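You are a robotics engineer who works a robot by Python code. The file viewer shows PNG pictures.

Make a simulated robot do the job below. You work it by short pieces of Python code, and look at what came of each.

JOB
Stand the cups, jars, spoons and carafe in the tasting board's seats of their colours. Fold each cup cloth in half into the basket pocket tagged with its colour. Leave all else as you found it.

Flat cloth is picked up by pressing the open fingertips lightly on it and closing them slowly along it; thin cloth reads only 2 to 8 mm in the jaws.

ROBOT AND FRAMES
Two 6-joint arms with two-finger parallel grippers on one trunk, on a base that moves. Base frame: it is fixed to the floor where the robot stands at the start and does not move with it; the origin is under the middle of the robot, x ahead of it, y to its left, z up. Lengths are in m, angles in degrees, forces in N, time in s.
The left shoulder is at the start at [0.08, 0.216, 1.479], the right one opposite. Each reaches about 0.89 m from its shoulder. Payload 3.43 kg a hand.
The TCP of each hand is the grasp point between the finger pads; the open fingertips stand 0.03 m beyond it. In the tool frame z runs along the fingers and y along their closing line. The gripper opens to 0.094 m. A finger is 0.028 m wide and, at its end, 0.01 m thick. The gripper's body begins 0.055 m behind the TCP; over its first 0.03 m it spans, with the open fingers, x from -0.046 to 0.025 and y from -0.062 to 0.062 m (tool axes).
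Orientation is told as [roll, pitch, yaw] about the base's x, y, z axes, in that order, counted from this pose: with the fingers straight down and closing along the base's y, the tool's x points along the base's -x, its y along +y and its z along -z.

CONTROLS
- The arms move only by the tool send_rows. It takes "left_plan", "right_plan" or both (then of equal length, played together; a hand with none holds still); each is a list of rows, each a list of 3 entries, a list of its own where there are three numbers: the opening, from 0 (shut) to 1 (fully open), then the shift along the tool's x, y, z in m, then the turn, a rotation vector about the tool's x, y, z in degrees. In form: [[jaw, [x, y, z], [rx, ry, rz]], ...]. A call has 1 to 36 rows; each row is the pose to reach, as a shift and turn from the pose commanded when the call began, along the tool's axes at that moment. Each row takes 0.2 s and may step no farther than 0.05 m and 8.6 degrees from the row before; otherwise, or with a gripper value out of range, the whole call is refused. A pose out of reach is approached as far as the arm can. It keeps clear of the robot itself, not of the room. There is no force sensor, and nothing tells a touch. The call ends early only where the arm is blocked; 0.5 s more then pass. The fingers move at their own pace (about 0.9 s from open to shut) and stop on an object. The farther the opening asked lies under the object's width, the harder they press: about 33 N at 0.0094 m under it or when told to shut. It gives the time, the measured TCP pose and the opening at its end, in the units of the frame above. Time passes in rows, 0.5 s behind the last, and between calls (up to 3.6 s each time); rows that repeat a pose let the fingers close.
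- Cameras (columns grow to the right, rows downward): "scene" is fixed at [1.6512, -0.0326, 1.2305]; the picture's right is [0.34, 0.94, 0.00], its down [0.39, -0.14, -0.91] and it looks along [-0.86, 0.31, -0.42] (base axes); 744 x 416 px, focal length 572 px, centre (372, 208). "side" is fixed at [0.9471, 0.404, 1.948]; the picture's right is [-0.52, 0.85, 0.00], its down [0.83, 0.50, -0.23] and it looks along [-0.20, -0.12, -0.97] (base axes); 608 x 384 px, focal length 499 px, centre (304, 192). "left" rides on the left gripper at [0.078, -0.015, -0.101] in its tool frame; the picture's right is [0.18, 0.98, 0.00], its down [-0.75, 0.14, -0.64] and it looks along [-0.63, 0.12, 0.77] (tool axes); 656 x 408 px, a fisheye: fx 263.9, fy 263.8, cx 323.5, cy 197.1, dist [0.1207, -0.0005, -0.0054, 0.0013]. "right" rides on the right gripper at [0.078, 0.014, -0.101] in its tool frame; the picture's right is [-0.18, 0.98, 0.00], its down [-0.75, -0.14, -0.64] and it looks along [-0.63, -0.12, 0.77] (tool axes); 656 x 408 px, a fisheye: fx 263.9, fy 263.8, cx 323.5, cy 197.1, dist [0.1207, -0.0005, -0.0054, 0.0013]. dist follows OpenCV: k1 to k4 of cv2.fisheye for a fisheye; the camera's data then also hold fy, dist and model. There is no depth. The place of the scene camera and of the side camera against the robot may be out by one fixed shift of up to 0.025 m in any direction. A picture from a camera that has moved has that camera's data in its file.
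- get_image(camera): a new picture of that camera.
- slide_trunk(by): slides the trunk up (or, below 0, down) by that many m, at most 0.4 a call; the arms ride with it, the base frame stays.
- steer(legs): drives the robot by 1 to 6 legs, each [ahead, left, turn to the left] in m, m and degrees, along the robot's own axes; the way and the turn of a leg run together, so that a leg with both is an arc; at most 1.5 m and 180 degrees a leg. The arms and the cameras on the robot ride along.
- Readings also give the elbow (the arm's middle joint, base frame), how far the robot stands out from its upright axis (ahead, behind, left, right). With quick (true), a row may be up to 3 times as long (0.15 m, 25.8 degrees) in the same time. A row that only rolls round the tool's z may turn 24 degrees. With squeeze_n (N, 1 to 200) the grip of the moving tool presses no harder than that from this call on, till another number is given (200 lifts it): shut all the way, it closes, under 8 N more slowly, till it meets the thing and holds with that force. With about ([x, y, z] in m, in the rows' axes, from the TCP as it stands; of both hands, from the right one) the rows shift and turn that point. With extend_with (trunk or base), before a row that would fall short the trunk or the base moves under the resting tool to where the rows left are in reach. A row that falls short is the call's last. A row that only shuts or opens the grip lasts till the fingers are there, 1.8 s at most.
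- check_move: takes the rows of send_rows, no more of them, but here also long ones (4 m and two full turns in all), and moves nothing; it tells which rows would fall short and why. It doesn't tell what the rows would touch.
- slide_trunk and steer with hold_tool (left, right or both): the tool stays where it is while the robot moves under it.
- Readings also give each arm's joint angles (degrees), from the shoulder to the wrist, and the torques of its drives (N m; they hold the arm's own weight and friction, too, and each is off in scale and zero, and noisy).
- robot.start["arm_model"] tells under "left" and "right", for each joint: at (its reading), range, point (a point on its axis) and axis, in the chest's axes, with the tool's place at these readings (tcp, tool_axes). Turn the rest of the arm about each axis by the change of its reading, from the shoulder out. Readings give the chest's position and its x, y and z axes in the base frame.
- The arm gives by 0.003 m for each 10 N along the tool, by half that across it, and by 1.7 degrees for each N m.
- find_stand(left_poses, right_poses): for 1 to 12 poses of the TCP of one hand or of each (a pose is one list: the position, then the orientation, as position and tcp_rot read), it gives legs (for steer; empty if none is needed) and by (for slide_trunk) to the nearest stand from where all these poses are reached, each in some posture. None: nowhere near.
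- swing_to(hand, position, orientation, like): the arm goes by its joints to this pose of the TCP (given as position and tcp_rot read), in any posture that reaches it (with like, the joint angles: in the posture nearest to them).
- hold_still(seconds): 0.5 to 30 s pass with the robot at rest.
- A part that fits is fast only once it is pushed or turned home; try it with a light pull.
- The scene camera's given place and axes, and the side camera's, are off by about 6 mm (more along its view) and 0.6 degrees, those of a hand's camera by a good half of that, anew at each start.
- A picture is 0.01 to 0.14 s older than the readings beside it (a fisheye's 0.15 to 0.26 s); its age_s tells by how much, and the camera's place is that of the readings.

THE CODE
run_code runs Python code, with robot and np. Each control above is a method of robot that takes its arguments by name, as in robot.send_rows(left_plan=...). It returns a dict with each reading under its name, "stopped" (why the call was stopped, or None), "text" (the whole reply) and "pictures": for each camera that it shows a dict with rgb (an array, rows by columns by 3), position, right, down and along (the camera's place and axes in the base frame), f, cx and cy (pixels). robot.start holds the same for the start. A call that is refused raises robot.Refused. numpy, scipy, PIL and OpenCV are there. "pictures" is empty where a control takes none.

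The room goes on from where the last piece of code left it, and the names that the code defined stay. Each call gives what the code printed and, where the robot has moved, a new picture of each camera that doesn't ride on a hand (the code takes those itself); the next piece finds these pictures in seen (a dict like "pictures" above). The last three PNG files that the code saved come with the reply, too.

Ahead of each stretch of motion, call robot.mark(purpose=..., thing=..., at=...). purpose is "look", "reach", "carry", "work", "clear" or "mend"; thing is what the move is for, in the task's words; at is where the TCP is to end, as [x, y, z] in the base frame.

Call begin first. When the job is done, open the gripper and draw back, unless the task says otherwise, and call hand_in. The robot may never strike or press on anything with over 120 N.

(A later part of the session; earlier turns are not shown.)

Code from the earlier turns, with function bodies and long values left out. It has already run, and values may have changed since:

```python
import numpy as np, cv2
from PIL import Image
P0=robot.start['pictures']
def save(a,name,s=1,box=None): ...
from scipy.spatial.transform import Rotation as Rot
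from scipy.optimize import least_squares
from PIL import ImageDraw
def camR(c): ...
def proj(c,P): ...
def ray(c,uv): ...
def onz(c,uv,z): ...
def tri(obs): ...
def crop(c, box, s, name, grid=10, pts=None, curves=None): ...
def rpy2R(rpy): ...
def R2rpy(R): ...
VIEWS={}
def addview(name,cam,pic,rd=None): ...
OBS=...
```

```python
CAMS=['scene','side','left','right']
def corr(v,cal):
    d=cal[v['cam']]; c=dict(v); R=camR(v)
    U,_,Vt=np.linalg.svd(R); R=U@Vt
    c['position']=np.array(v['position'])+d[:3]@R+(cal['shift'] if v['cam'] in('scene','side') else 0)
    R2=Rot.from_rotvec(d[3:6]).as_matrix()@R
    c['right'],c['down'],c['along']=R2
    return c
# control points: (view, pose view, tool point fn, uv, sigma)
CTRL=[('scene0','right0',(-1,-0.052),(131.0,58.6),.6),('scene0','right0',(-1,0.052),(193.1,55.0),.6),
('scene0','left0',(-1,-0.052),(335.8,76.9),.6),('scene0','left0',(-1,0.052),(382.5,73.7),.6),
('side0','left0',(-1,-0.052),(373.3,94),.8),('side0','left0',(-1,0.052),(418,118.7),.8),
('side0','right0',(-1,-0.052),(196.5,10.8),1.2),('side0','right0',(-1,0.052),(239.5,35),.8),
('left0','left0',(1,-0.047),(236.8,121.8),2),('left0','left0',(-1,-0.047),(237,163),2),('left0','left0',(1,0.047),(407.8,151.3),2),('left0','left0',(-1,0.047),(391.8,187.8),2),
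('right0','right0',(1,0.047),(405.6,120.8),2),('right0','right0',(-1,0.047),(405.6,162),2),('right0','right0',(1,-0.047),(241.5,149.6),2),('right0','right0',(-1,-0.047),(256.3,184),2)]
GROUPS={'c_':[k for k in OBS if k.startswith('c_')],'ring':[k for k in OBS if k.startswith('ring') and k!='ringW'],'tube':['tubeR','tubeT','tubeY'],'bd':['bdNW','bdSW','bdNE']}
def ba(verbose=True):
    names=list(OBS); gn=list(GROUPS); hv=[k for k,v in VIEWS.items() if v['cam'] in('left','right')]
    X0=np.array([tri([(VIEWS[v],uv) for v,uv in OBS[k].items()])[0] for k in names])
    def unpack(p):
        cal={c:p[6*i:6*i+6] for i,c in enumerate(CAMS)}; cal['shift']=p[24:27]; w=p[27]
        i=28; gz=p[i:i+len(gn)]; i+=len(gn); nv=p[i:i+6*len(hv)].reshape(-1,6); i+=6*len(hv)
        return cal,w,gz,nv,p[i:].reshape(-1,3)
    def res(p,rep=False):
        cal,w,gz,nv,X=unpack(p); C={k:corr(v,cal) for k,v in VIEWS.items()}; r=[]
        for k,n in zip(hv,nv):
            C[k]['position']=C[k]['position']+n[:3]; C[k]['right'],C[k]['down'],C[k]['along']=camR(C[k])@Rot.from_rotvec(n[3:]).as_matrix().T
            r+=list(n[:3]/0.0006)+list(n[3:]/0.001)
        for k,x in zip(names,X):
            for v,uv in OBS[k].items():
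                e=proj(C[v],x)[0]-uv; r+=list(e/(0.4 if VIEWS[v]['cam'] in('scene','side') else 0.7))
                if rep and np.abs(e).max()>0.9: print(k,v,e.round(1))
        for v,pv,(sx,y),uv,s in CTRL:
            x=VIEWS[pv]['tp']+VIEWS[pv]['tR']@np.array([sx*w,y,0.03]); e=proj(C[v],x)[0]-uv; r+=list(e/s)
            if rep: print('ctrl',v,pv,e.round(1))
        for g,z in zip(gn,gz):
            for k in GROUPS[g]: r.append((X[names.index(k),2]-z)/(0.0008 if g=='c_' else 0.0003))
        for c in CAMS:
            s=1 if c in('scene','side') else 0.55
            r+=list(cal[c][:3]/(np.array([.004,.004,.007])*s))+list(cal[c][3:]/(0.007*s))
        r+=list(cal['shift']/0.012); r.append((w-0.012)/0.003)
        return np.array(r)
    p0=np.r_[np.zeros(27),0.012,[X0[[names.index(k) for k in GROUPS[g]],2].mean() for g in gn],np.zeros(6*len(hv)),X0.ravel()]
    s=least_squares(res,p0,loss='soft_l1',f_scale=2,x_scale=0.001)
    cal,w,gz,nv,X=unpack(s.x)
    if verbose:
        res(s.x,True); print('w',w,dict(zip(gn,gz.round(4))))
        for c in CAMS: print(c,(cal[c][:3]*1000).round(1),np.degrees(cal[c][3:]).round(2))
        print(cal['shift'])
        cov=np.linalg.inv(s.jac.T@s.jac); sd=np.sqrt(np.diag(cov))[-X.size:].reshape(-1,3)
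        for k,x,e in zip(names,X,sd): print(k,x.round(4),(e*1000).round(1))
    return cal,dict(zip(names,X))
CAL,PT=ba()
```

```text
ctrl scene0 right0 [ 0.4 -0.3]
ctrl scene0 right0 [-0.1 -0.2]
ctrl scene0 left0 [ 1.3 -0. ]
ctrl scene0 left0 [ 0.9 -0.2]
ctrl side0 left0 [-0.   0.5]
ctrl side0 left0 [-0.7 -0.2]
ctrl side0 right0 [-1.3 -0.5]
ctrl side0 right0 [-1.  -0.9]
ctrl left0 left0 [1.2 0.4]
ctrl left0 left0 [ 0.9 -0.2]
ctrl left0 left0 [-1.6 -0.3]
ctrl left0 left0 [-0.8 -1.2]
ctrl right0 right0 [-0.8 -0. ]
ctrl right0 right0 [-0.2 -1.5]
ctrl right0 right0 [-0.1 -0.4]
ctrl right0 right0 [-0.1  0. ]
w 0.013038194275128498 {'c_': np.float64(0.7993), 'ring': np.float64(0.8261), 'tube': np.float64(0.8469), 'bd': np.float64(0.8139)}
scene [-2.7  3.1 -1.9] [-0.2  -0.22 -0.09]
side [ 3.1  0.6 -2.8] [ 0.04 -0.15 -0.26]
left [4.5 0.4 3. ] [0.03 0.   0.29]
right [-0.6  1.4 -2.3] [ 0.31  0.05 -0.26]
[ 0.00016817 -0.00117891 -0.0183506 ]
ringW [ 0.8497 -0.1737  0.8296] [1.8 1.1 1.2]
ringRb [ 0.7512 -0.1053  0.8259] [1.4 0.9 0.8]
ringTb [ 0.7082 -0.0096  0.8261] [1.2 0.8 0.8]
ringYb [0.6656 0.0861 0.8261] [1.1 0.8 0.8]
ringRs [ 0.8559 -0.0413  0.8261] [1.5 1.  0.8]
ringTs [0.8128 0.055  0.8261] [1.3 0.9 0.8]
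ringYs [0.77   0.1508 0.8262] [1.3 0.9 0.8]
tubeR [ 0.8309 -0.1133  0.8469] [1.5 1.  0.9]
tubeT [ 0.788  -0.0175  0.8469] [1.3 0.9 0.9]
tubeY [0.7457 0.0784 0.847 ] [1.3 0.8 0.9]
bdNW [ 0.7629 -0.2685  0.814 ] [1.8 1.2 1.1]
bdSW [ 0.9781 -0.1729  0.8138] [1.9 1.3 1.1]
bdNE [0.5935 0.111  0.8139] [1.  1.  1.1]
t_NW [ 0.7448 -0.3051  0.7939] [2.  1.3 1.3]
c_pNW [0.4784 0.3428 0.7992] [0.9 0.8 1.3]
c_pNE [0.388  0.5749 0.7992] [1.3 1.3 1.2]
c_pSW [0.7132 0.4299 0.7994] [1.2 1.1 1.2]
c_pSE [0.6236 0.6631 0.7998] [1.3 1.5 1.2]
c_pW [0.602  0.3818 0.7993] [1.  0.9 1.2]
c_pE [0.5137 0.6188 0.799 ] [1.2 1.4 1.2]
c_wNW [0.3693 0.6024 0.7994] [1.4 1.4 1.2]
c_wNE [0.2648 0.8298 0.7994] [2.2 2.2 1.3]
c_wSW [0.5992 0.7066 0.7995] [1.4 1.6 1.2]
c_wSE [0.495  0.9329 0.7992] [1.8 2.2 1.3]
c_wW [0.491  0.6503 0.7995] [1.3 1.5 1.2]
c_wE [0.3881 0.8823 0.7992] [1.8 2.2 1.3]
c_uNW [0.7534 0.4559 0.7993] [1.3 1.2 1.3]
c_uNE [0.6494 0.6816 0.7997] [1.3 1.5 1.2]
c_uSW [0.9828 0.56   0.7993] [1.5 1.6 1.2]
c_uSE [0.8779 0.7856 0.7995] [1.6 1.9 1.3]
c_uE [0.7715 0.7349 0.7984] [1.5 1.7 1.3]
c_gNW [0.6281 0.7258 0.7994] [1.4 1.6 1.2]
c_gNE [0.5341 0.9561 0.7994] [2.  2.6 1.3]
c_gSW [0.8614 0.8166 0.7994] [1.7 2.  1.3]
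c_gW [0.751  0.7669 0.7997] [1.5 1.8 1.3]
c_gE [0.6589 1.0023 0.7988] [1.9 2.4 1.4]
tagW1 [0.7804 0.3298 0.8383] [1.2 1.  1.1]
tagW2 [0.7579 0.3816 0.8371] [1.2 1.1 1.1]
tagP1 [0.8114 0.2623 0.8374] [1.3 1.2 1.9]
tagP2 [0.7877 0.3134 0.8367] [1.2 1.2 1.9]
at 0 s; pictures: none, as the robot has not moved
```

```python
def C(name): return corr(VIEWS[name],CAL)
IT={'cupR':((141.7,297.1),(81.3,231.5)),'cupY':((226.6,253.5),(137.9,228.9)),'cupT':((278.6,302.2),(117.9,291.1)),
'jarY':((184.4,335.9),(66.1,282.9)),'jarR':((281.3,217.9),(185.1,223.5)),'jarT':((331.7,200.2),(226.7,229.7)),'carafe':((357.7,223.7),(151.3,307.9)),
'spY':((356,181),(200.7,265.5)),'spR':((387,194),(195.3,294.7)),'spT':((420.7,208),(189.7,325.1)),
'hoT':((418.4,264.4),(198.5,324.5)),'hoR':((386.4,247.9),(203.3,296.5))}
for k,(a,b) in IT.items():
    X,r=tri([(C('scene0'),a),(C('side0'),b)]); PT[k]=X; print(k,X.round(4),r)
def circ(c,r,n=60):
    t=np.linspace(0,2*np.pi,n); return np.array(c)+r*np.stack([np.cos(t),np.sin(t),0*t],1)
def at(k,z): return np.array([PT[k][0],PT[k][1],z])
ZT=0.796
cs=[]
for k in('cupR','cupY','cupT'): cs+=[circ(PT[k],0.037),circ(at(k,ZT),0.026)]
for k in('jarR','jarY','jarT'): cs+=[circ(PT[k],0.023),circ(at(k,ZT),0.023)]
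cs+=[circ(PT['carafe'],0.023),circ(at('carafe',ZT),0.03)]
for k in('ringRb','ringTb','ringYb'): cs+=[circ(PT[k],0.036),circ(PT[k],0.029)]
for k in('ringRs','ringTs','ringYs'): cs+=[circ(PT[k],0.032),circ(PT[k],0.025)]
for k in('tubeR','tubeT','tubeY'): cs+=[circ(PT[k],0.014),circ(PT[k],0.007)]
cs+=[circ(PT['ringW'],0.04),circ(PT['ringW'],0.033)]
crop(P0['scene'],(40,160,320,410),6,'a.png',0,curves=[proj(C('scene0'),c) for c in cs])
crop(P0['scene'],(300,155,460,340),8,'c.png',10,curves=[proj(C('scene0'),c) for c in cs])
crop(P0['side'],(50,100,270,345),7,'b.png',0,curves=[proj(C('side0'),c) for c in cs])
```

```text
cupR [ 1.0519 -0.0958  0.8519] [[-0.2, -0.1], [0.1, 0.1]]
cupY [0.9836 0.0069 0.8529] [[0.0, 0.0], [-0.0, -0.0]]
cupT [1.1147 0.0476 0.8518] [[-0.0, -0.0], [0.0, 0.0]]
jarY [ 1.1556 -0.0537  0.861 ] [[0.4, 0.1], [-0.1, -0.1]]
jarR [0.9209 0.0914 0.862 ] [[-0.1, -0.0], [0.0, 0.1]]
jarT [0.8858 0.1761 0.8622] [[0.0, 0.0], [-0.0, -0.0]]
carafe [1.0962 0.1472 0.9239] [[-0.2, -0.0], [0.1, 0.1]]
spY [0.977  0.185  0.9266] [[-0.2, -0.0], [0.1, 0.1]]
spR [1.0305 0.2081 0.9258] [[-0.6, -0.1], [0.2, 0.3]]
spT [1.0844 0.2308 0.9257] [[-0.5, -0.1], [0.1, 0.3]]
hoT [1.0842 0.2316 0.8472] [[0.2, 0.0], [-0.0, -0.1]]
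hoR [1.0311 0.2087 0.8481] [[-0.1, -0.0], [0.0, 0.0]]
at 0 s; pictures: a.png, c.png, b.png
```

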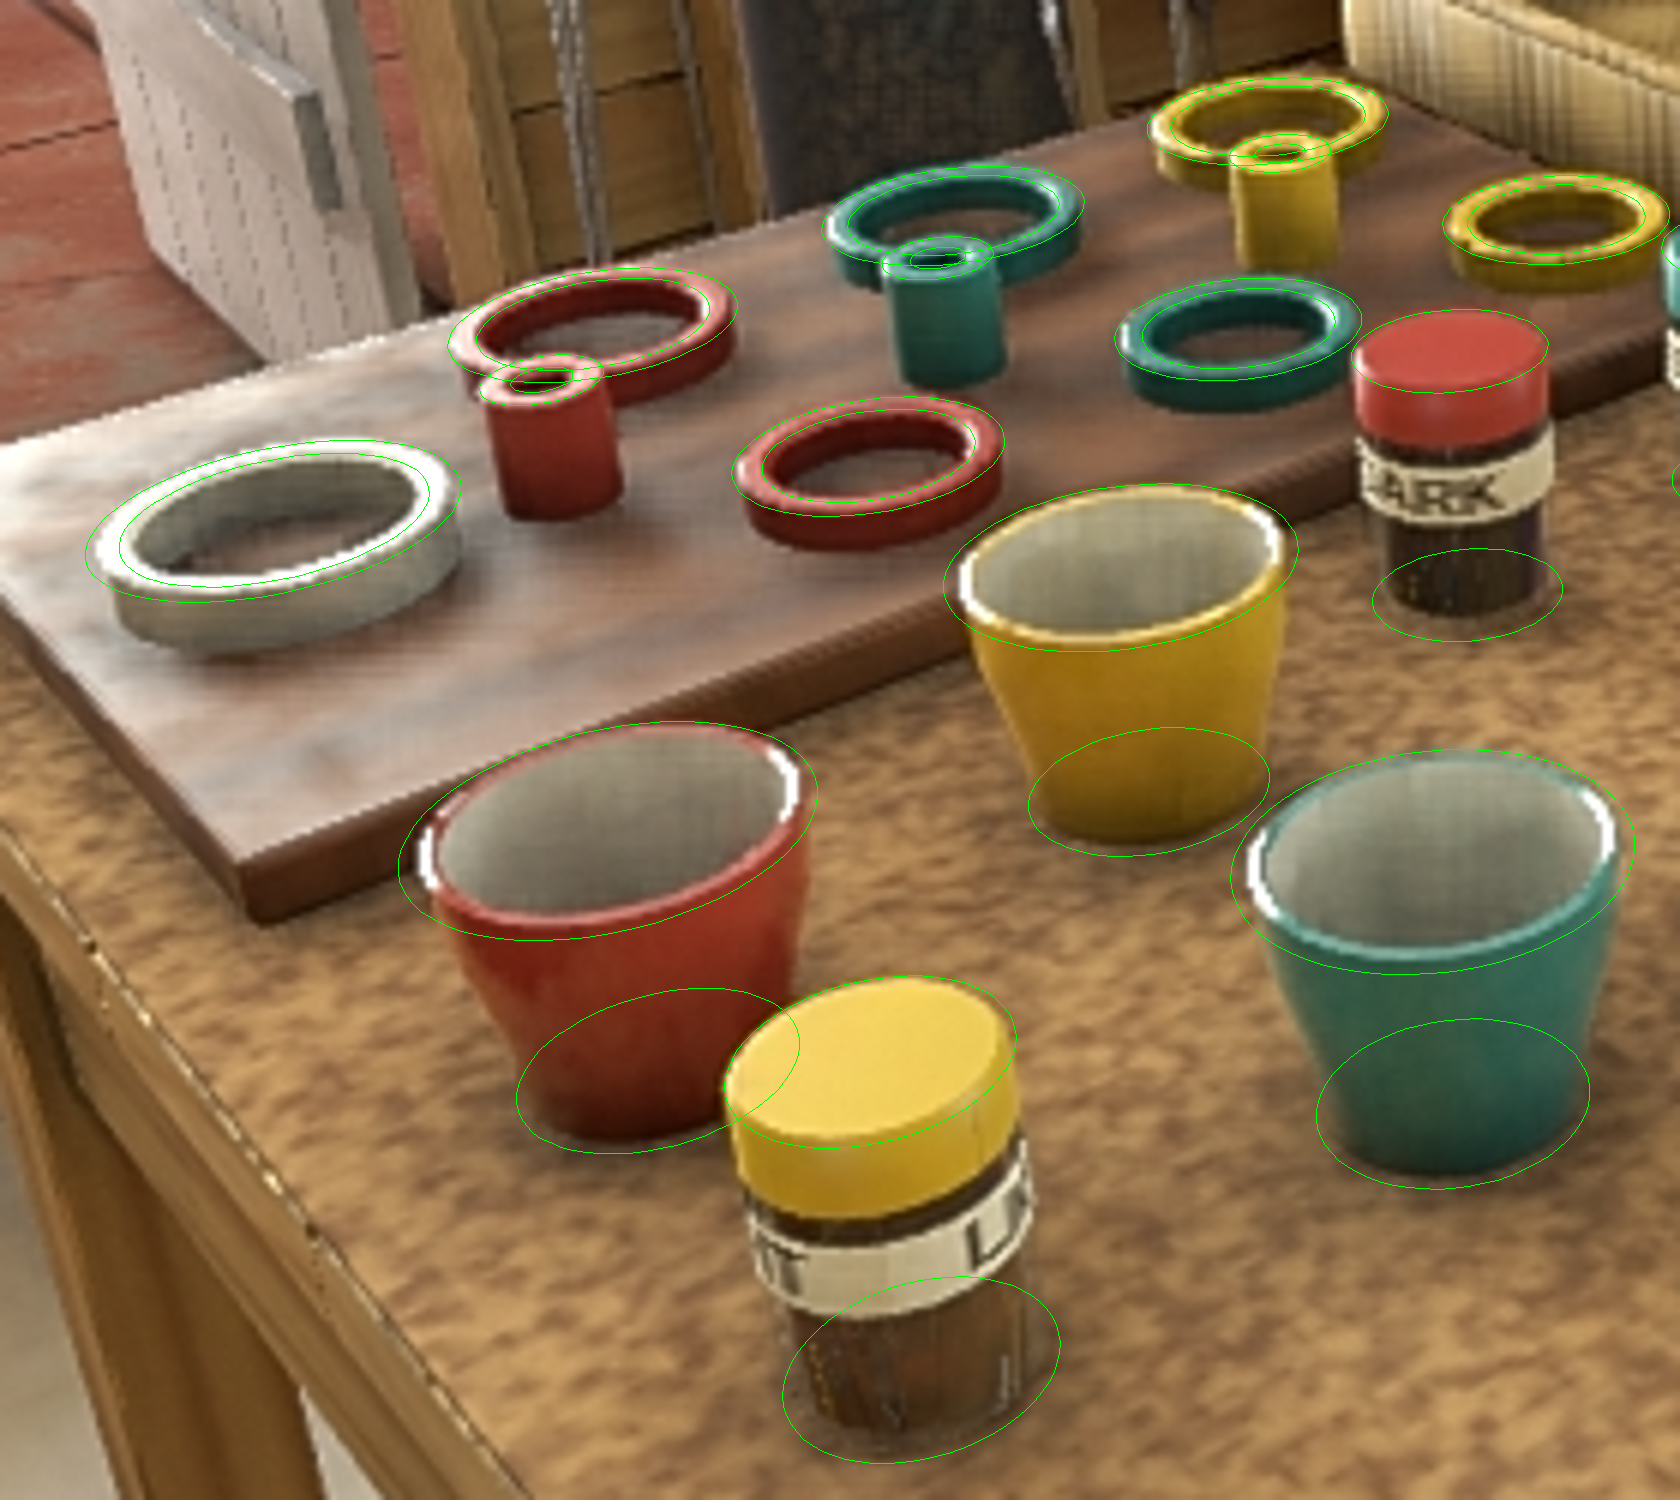

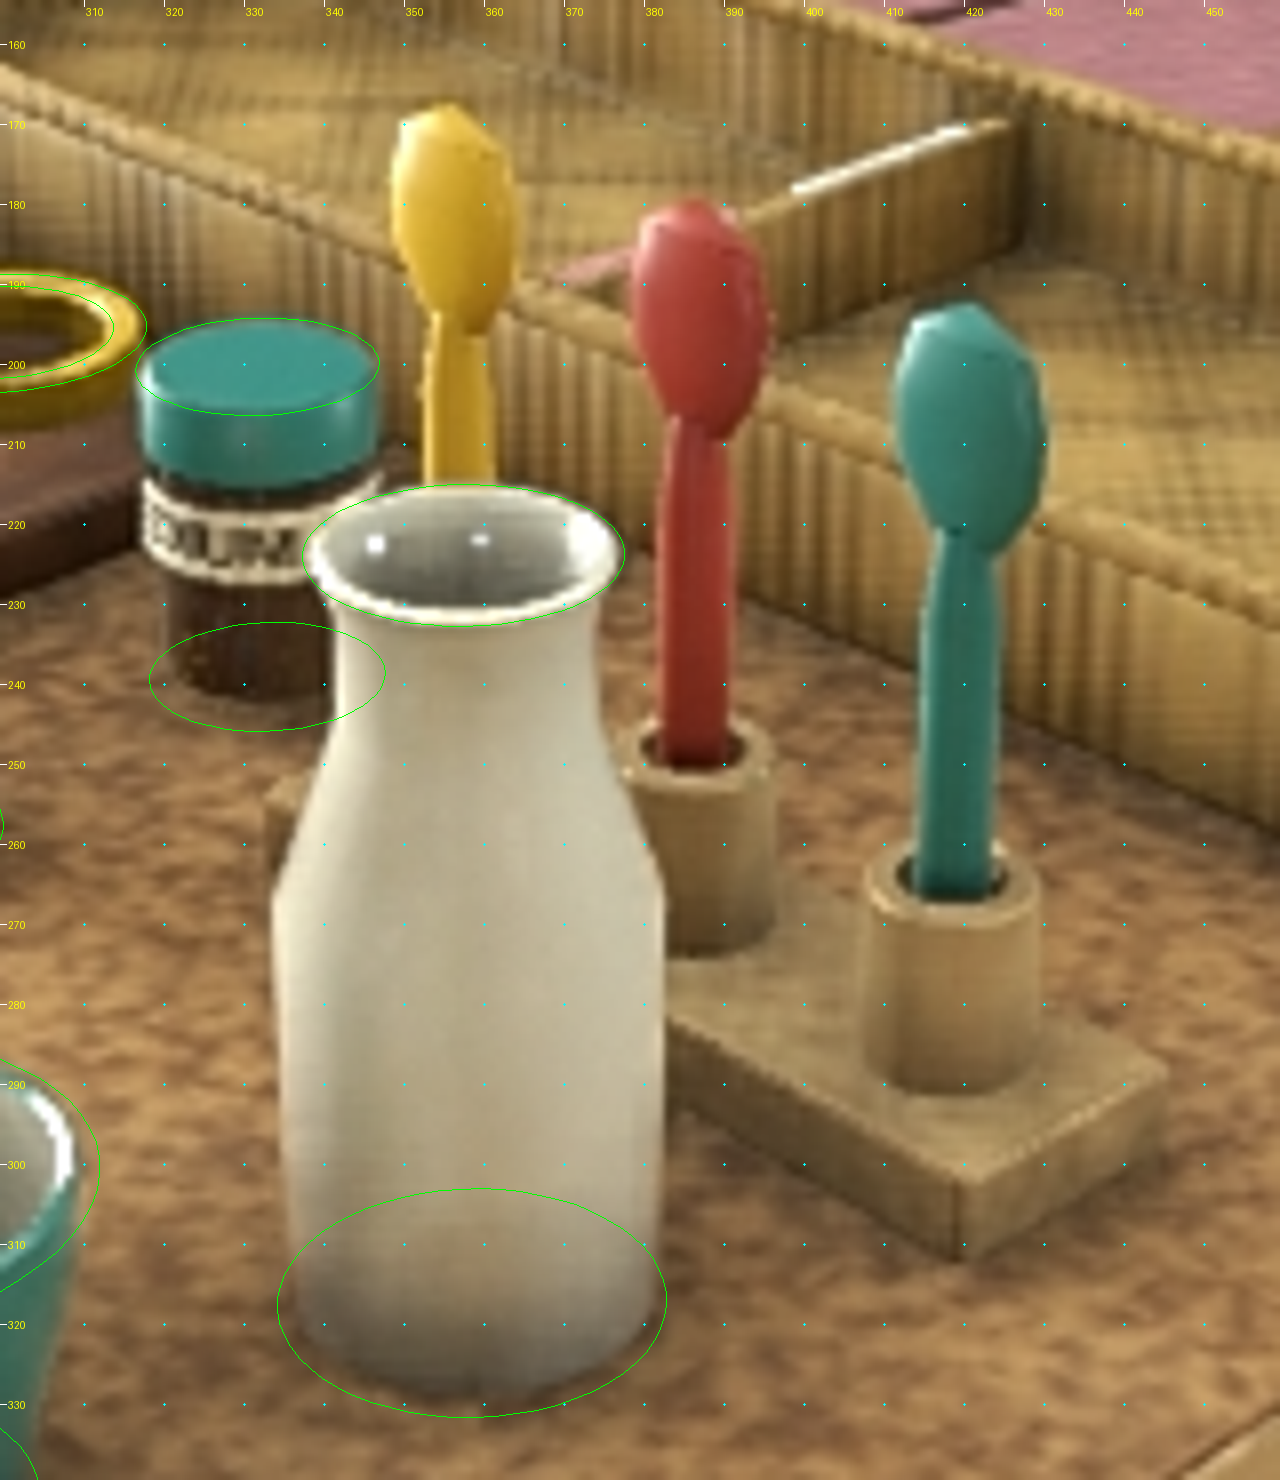

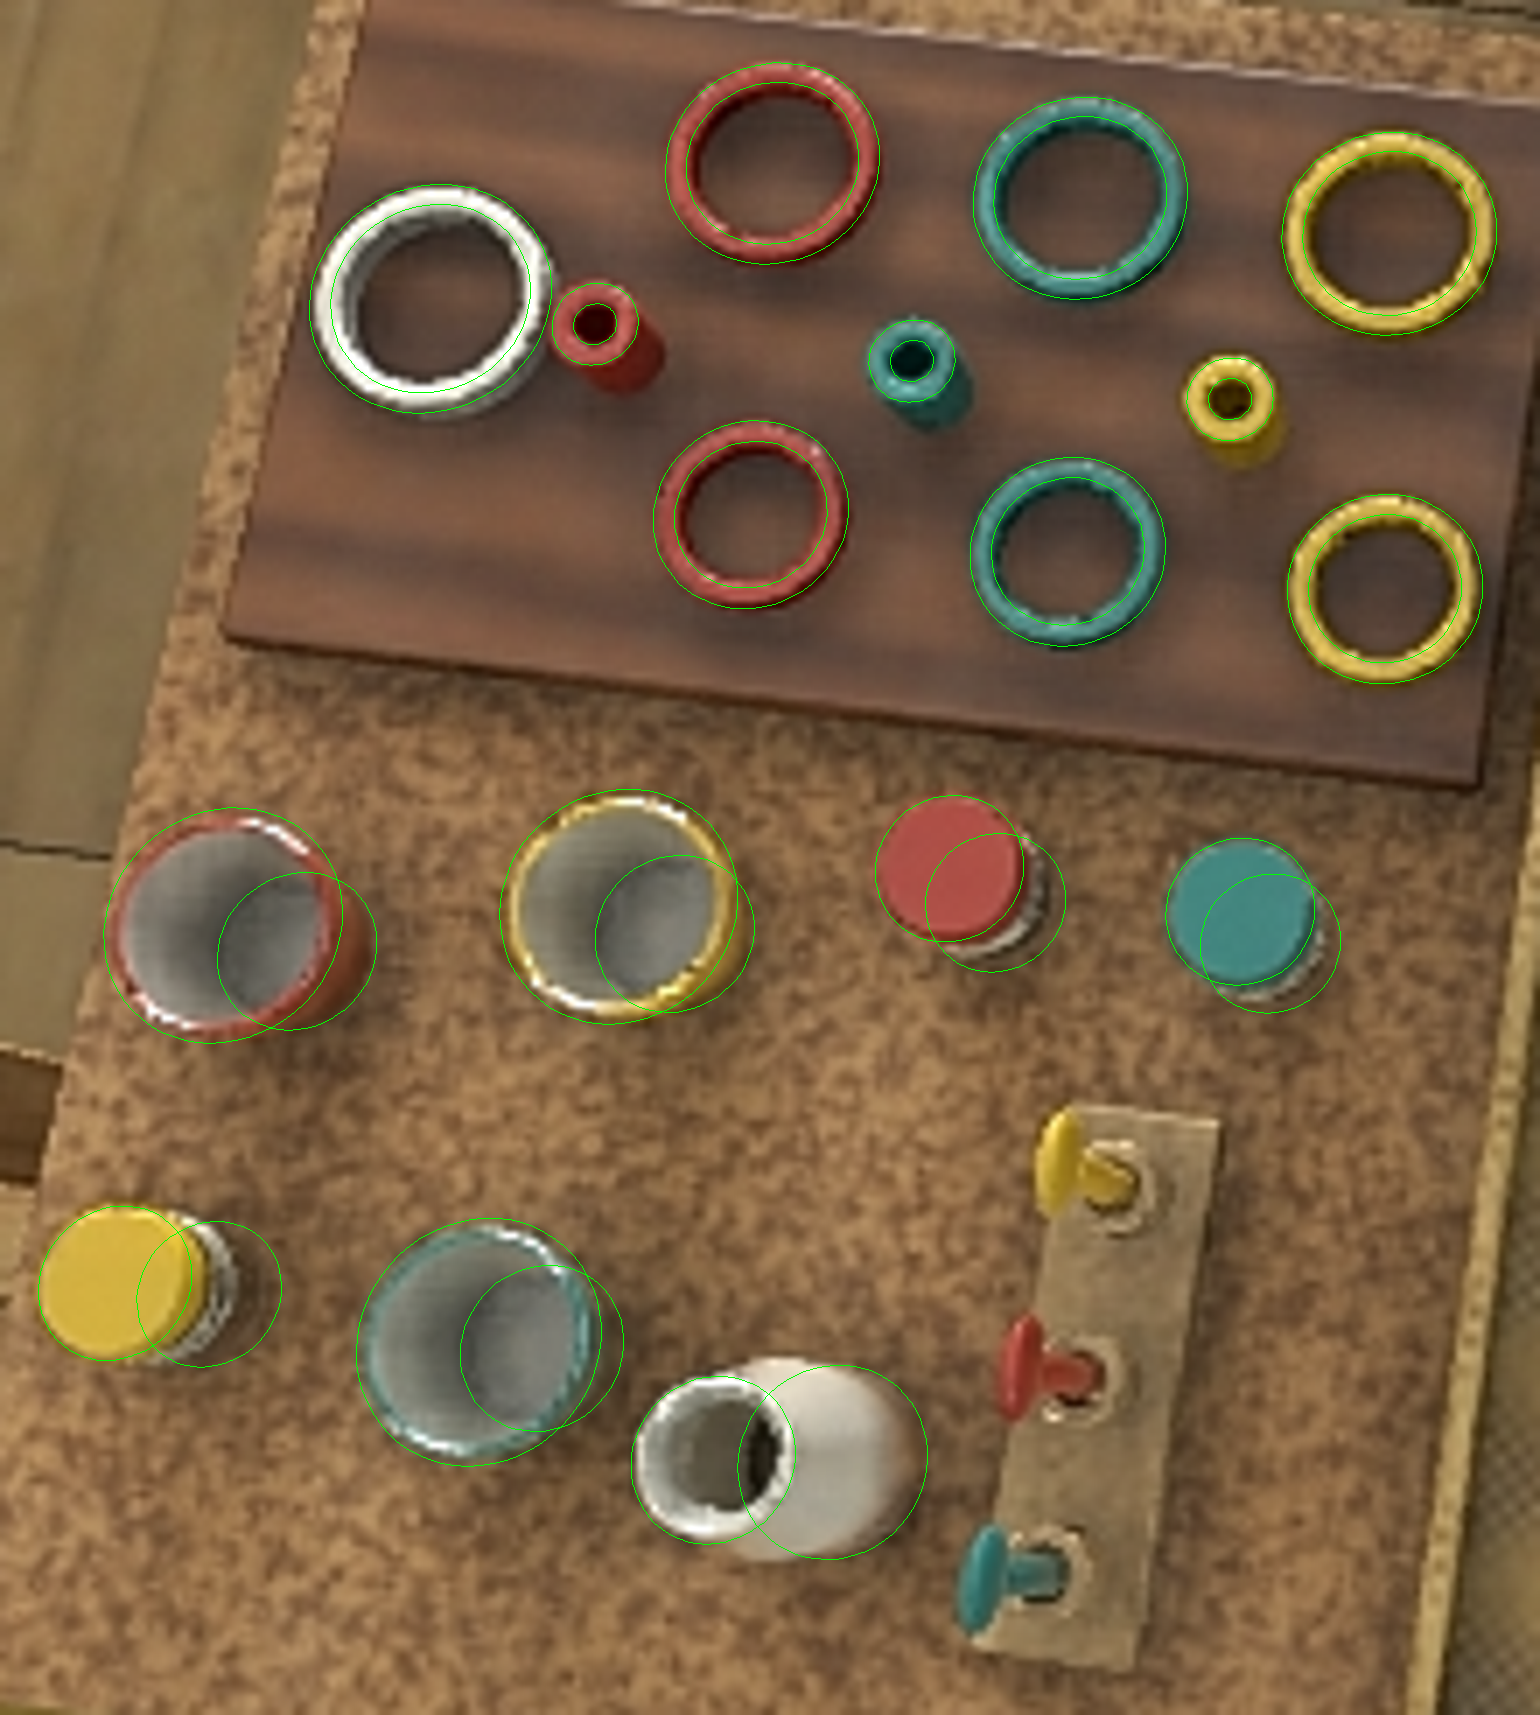

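```python
TH=np.radians(24.1); EA=np.array([np.cos(TH),np.sin(TH),0]); EB=np.array([-np.sin(TH),np.cos(TH),0]); EZ=np.array([0,0,1.])
def ab(p): p=np.array(p,float); return np.stack([p@EA,p@EB,p[...,2]],-1)
def W(a,b,z): return a*EA+b*EB+z*EZ
for k in PT: print(k,ab(PT[k]).round(3))
sd=C('side0'); sc=C('scene0')
for z in (0.08,0.15,0.2,0.25):
    print(z,'wheelmarks',onz(sd,[(254,42),(268.5,65.5),(383,112)],z).round(3).tolist())
    print('  deck',onz(sd,[(260,30),(263,48),(275,63),(290,74),(340,99),(365,104),(385,98),(283,38),(336.5,89)],z).round(3)[:,:2].tolist())
print('basket rim side',ab(onz(sd,[(285,100),(360.5,108),(335,369),(249,360)],0.847)).round(3))
for n,a,b in [('SEcorner',(569,213),(335,362)),('NEcorner',(328,131),(359,109))]:
    print(n,ab(tri([(sc,a),(sd,b)])[0]))
print('table corners',ab(onz(sc,[(492,103.5),(719,154),(1.9,249.9)],ZT)).round(3), ab(onz(sd,[(38.5,341)],ZT)).round(3))
# top-down rectified picture
def rect(c,z,a0,a1,b0,b1,res=0.001):
    A,B=np.meshgrid(np.arange(a1,a0,-res),np.arange(b1,b0,-res),indexing='ij')
    P=A[...,None]*EA+B[...,None]*EB+z*EZ
    uv=proj(c,P.reshape(-1,3)).reshape(*A.shape,2).astype(np.float32)
    behind=((P-c['position'])@c['along'])<0.01
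    uv[behind]=-10
    return cv2.remap(np.asarray(c['rgb']).astype(np.uint8),uv[...,0],uv[...,1],cv2.INTER_CUBIC)
def rectg(c,z,a0,a1,b0,b1,name,res=0.001,g=0.05,polys=None):
    im=Image.fromarray(rect(c,z,a0,a1,b0,b1,res)); d=ImageDraw.Draw(im)
    for a in np.arange(np.ceil(a0/g)*g,a1,g):
        d.text((2,(a1-a)/res-5),'%.2f'%a,fill=(255,255,0))
        for b in np.arange(np.ceil(b0/g)*g,b1,g):
            x,y=(b1-b)/res,(a1-a)/res; d.ellipse([x-1,y-1,x+1,y+1],fill=(0,255,255))
    for b in np.arange(np.ceil(b0/g)*g,b1,g): d.text(((b1-b)/res-12,2),'%.2f'%b,fill=(255,255,0))
    for p in polys or []: d.line([((b1-q[1])/res,(a1-q[0])/res) for q in p],fill=(0,255,0))
    if name: im.save(name)
    return im
rectg(sd,0.799,0.5,1.2,-0.62,0.72,'a.png',0.0008)
rectg(sd,0.847,0.5,1.2,-0.15,0.2,'b.png',0.0005)
rectg(sd,0.0,-0.4,1.6,-1.4,1.3,'c.png',0.0016,0.1)
```

```text
ringW [ 0.705 -0.506  0.83 ]
ringRb [ 0.643 -0.403  0.826]
ringTb [ 0.643 -0.298  0.826]
ringYb [ 0.643 -0.193  0.826]
ringRs [ 0.764 -0.387  0.826]
ringTs [ 0.764 -0.282  0.826]
ringYs [ 0.764 -0.177  0.826]
tubeR [ 0.712 -0.443  0.847]
tubeT [ 0.712 -0.338  0.847]
tubeY [ 0.713 -0.233  0.847]
bdNW [ 0.587 -0.557  0.814]
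bdSW [ 0.822 -0.557  0.814]
bdNE [ 0.587 -0.141  0.814]
t_NW [ 0.555 -0.583  0.794]
c_pNW [0.577 0.118 0.799]
c_pNE [0.589 0.366 0.799]
c_pSW [0.827 0.101 0.799]
c_pSE [0.84  0.351 0.8  ]
c_pW [0.705 0.103 0.799]
c_pE [0.722 0.355 0.799]
c_wNW [0.583 0.399 0.799]
c_wNE [0.581 0.649 0.799]
c_wSW [0.836 0.4   0.799]
c_wSE [0.833 0.649 0.799]
c_wW [0.714 0.393 0.8  ]
c_wE [0.715 0.647 0.799]
c_uNW [0.874 0.109 0.799]
c_uNE [0.871 0.357 0.8  ]
c_uSW [1.126 0.11  0.799]
c_uSE [1.122 0.359 0.799]
c_uE [1.004 0.356 0.798]
c_gNW [0.87  0.406 0.799]
c_gNE [0.878 0.655 0.799]
c_gSW [1.12  0.394 0.799]
c_gW [0.999 0.393 0.8  ]
c_gE [1.011 0.646 0.799]
tagW1 [ 0.847 -0.018  0.838]
tagW2 [0.848 0.039 0.837]
tagP1 [ 0.848 -0.092  0.837]
tagP2 [ 0.847 -0.036  0.837]
cupR [ 0.921 -0.517  0.852]
cupY [ 0.901 -0.395  0.853]
cupT [ 1.037 -0.412  0.852]
jarY [ 1.033 -0.521  0.861]
jarR [ 0.878 -0.293  0.862]
jarT [ 0.881 -0.201  0.862]
carafe [ 1.061 -0.313  0.924]
spY [ 0.967 -0.23   0.927]
spR [ 1.026 -0.231  0.926]
spT [ 1.084 -0.232  0.926]
hoT [ 1.084 -0.231  0.847]
hoR [ 1.026 -0.23   0.848]
0.08 wheelmarks [[0.13, -0.32, 0.08], [0.189, -0.213, 0.08], [0.126, 0.283, 0.08]]
  deck [[0.071, -0.328], [0.134, -0.274], [0.166, -0.197], [0.176, -0.119], [0.166, 0.109], [0.133, 0.205], [0.07, 0.261], [0.053, -0.228], [0.136, 0.075]]
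0.15 wheelmarks [[0.161, -0.293, 0.15], [0.218, -0.19, 0.15], [0.157, 0.287, 0.15]]
  deck [[0.104, -0.301], [0.165, -0.249], [0.195, -0.174], [0.205, -0.099], [0.196, 0.12], [0.164, 0.212], [0.103, 0.266], [0.087, -0.204], [0.167, 0.088]]
0.2 wheelmarks [[0.183, -0.273, 0.2], [0.238, -0.173, 0.2], [0.18, 0.291, 0.2]]
  deck [[0.127, -0.281], [0.187, -0.23], [0.216, -0.158], [0.226, -0.085], [0.217, 0.128], [0.186, 0.218], [0.127, 0.27], [0.111, -0.187], [0.189, 0.096]]
0.25 wheelmarks [[0.205, -0.254, 0.25], [0.259, -0.157, 0.25], [0.202, 0.294, 0.25]]
  deck [[0.151, -0.261], [0.209, -0.212], [0.238, -0.141], [0.247, -0.071], [0.238, 0.136], [0.208, 0.223], [0.15, 0.274], [0.135, -0.17], [0.21, 0.105]]
basket rim side [[ 0.559 -0.116  0.847]
 [ 0.558  0.061  0.847]
 [ 1.138  0.063  0.847]
 [ 1.142 -0.116  0.847]]
SEcorner [1.12809182 0.06359964 0.83821001]
NEcorner [0.56159014 0.05849872 0.84758541]
table corners [[ 0.551  0.692  0.796]
 [ 1.165  0.677  0.796]
 [ 0.561 -0.583  0.796]] [[ 1.163 -0.582  0.796]]
at 0 s; pictures: a.png, b.png, c.png
```

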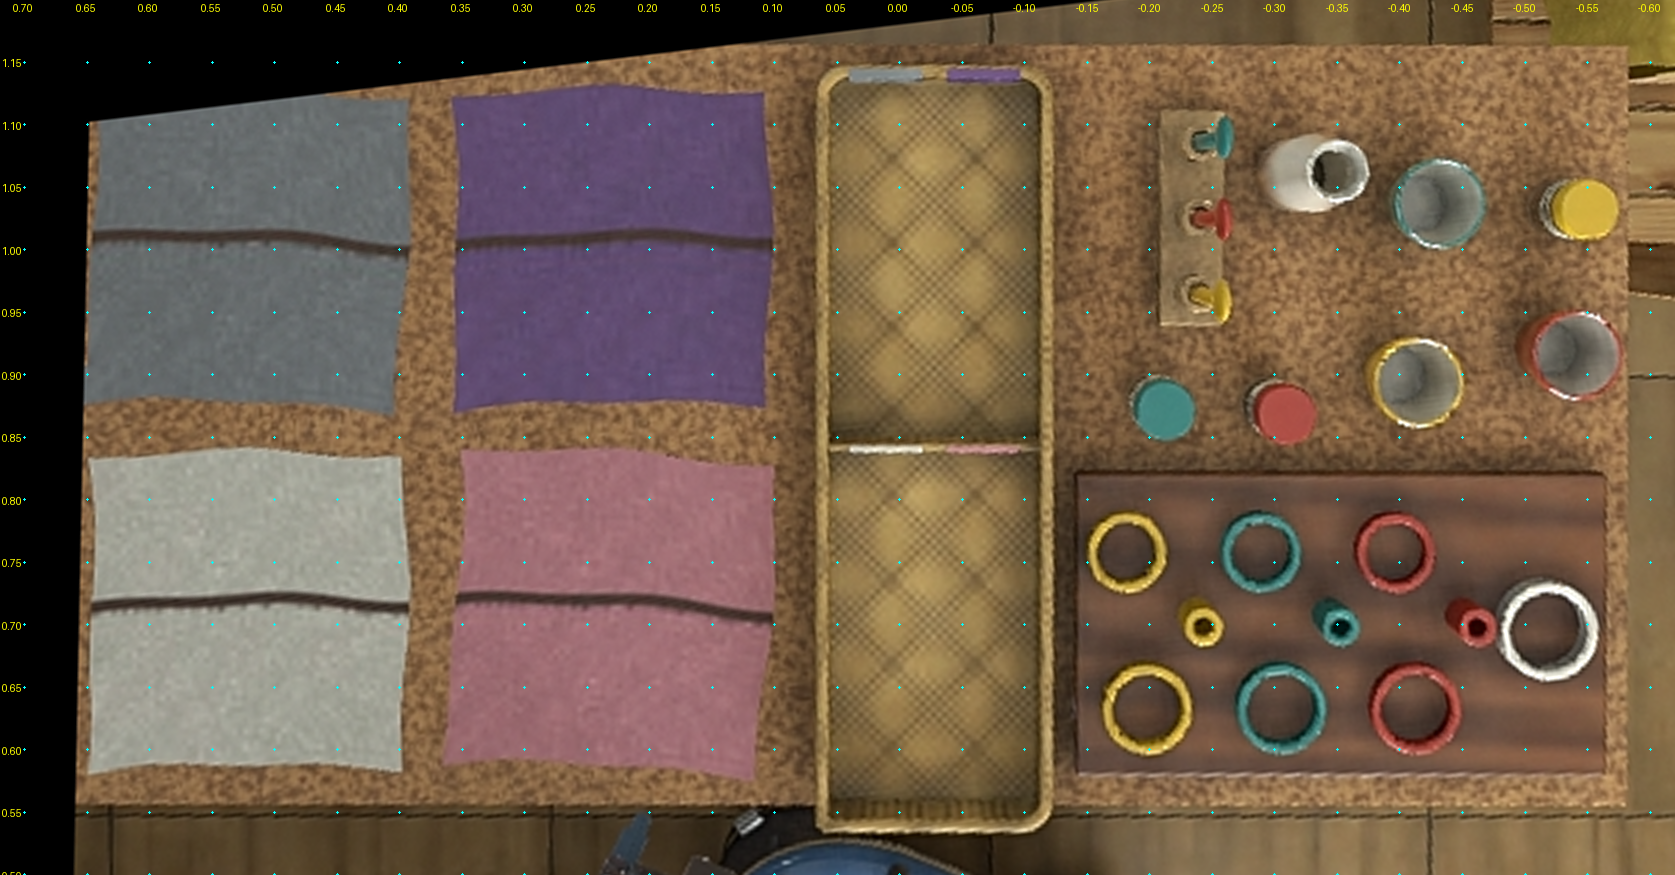

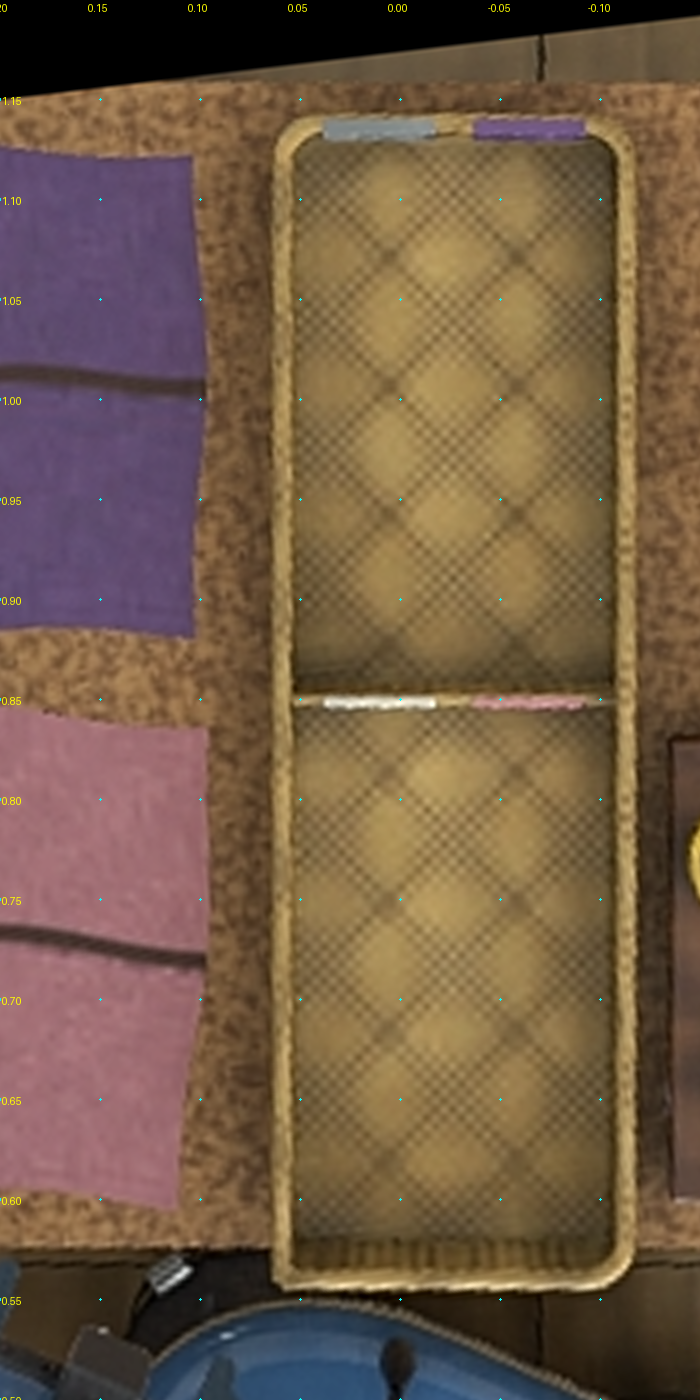

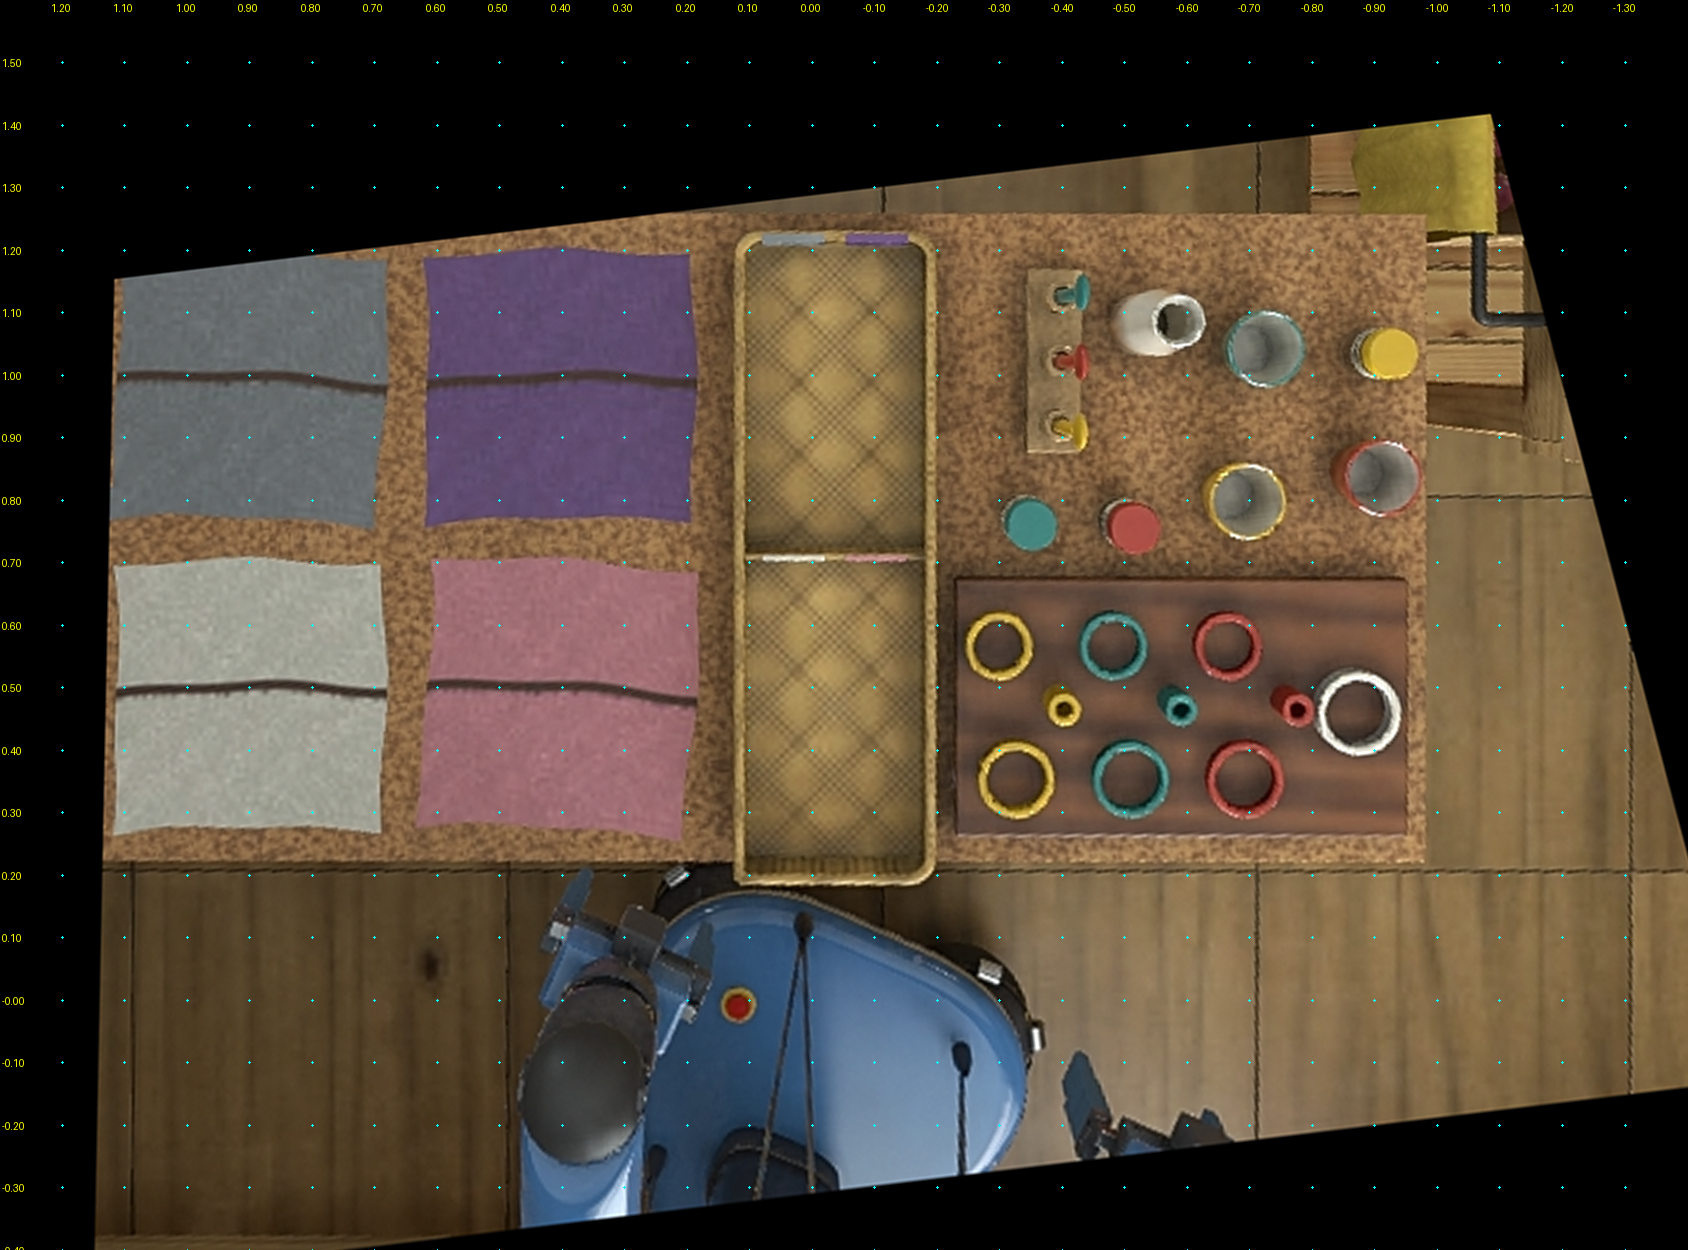

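```python
rc=C('right0'); lc=C('left0')
print('leg foot',ab(onz(rc,[(283,82),(289,88),(276,88)],0)).round(3))
def ona(c,uv,a):
    d=ray(c,uv); p=np.array(c['position']); t=(a-p@EA)/(d@EA); return p+d*t[:,None]
def onb(c,uv,b):
    d=ray(c,uv); p=np.array(c['position']); t=(b-p@EB)/(d@EB); return p+d*t[:,None]
for a in (0.56,0.58,0.6): print(a,'shelf',ab(ona(rc,[(279,109),(330,73),(392,34)],a)).round(3).tolist())
print('brown table',ab(onz(sc,[(680,212),(744,162),(744,235)],0.78)).round(3))
AM=robot.start['arm_model']
JI=[0,1,3,4,5,6]
def fk(h,q,full=False):
    m=AM[h]; R=np.eye(3); t=np.zeros(3); pts=[]
    for j in range(7):
        p=np.array(m['point'][j]); pts.append(R@p+t)
        if j==2: continue
        ax=np.array(m['axis'][j]); ax=ax/np.linalg.norm(ax)
        Rj=Rot.from_rotvec(ax*np.radians(q[j]-m['at'][j])).as_matrix()
        t=t+R@(p-Rj@p); R=R@Rj
    P=R@np.array(m['tcp'])+t; RR=R@np.array(m['tool_axes']).T
    return (P,RR,np.array(pts)) if full else (P,RR)
print(fk('right',[0,0,0,0,0,0,0],True))
print(fk('right',[0,90,0,0,0,0,0],True))
def Rtool(yaw,tilt,roll=0):
    # yaw from the table's a axis; tilt: fingers point forward; roll about the tool's z
    return Rot.from_euler('z',24.1+yaw,degrees=True).as_matrix()@Rot.from_euler('y',-tilt,degrees=True).as_matrix()@np.diag([-1.,1,-1])@Rot.from_euler('z',roll,degrees=True).as_matrix()
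def pose6(p,R): return [float(x) for x in list(p)+list(R2rpy(R))]
for t in (0,20,30):
    ps=[pose6(W(1.084,-0.231,0.93),Rtool(0,t)),pose6(W(1.033,-0.521,0.85),Rtool(0,t)),pose6(W(0.643,-0.403,0.86),Rtool(0,t)),pose6(W(0.643,-0.193,0.86),Rtool(0,t))]
    r=robot.find_stand(right_poses=ps); print(t,r['text'])
crop(P0['right'],(200,0,520,180),5,'a.png',20)
crop(P0['scene'],(400,200,744,416),5,'b.png',20)
```

```text
leg foot [[ 0.579 -0.537  0.   ]
 [ 0.616 -0.533  0.   ]
 [ 0.581 -0.579  0.   ]]
0.56 shelf [[0.56, -0.454, 0.489], [0.56, -0.288, 0.489], [0.56, -0.113, 0.499]]
0.58 shelf [[0.58, -0.487, 0.397], [0.58, -0.299, 0.397], [0.58, -0.101, 0.408]]
0.6 shelf [[0.6, -0.521, 0.305], [0.6, -0.31, 0.305], [0.6, -0.088, 0.317]]
brown table [[1.21  0.334 0.78 ]
 [1.208 0.712 0.78 ]
 [1.317 0.315 0.78 ]]
(array([ 0.07978884, -0.21566688, -0.88488482]), array([[-1.00000001e+00, -9.05420453e-05,  2.56209247e-04],
       [-9.05131793e-05,  9.99999990e-01,  1.12691170e-04],
       [-2.56219448e-04,  1.12667970e-04, -1.00000001e+00]]), array([[ 7.96000000e-02, -2.15700000e-01,  1.02100000e-01],
       [ 7.95976807e-02, -2.15691790e-01,  2.00000357e-04],
       [ 7.96390242e-02, -2.15742184e-01, -1.08477991e-01],
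       [ 1.16669792e-01, -2.15687468e-01, -3.62270976e-01],
       [ 7.97299290e-02, -2.15708864e-01, -4.63945634e-01],
       [ 7.97963463e-02, -2.15697696e-01, -6.79884828e-01],
       [ 7.97947523e-02, -2.15682085e-01, -7.49884826e-01]]))
(array([ 9.64682505e-01, -2.15736572e-01,  3.91156515e-04]), array([[ 2.56212318e-04, -3.39409295e-05,  1.00000001e+00],
       [-8.12130603e-06,  9.99999999e-01,  3.39430130e-05],
       [-1.00000001e+00, -8.13000201e-06,  2.56212042e-04]]), array([[ 7.96000000e-02, -2.15700000e-01,  1.02100000e-01],
       [ 7.95976807e-02, -2.15691790e-01,  2.00000357e-04],
       [ 1.88275667e-01, -2.15750743e-01,  2.41339086e-04],
       [ 4.42068656e-01, -2.15719059e-01,  3.72721094e-02],
       [ 5.43743312e-01, -2.15745416e-01,  3.32244247e-04],
       [ 7.59682506e-01, -2.15751253e-01,  3.98661112e-04],
       [ 8.29682505e-01, -2.15741154e-01,  3.97067889e-04]]))
0 legs: None
by: None
20 legs: [[0.375, -0.225, 0.0], [0.0, 0.0, 60.0]]
by: -0.2
30 legs: [[0.375, -0.225, 0.0], [0.0, 0.0, 60.0]]
by: -0.2
at 0 s; pictures: scene, side, a.png, b.png
```

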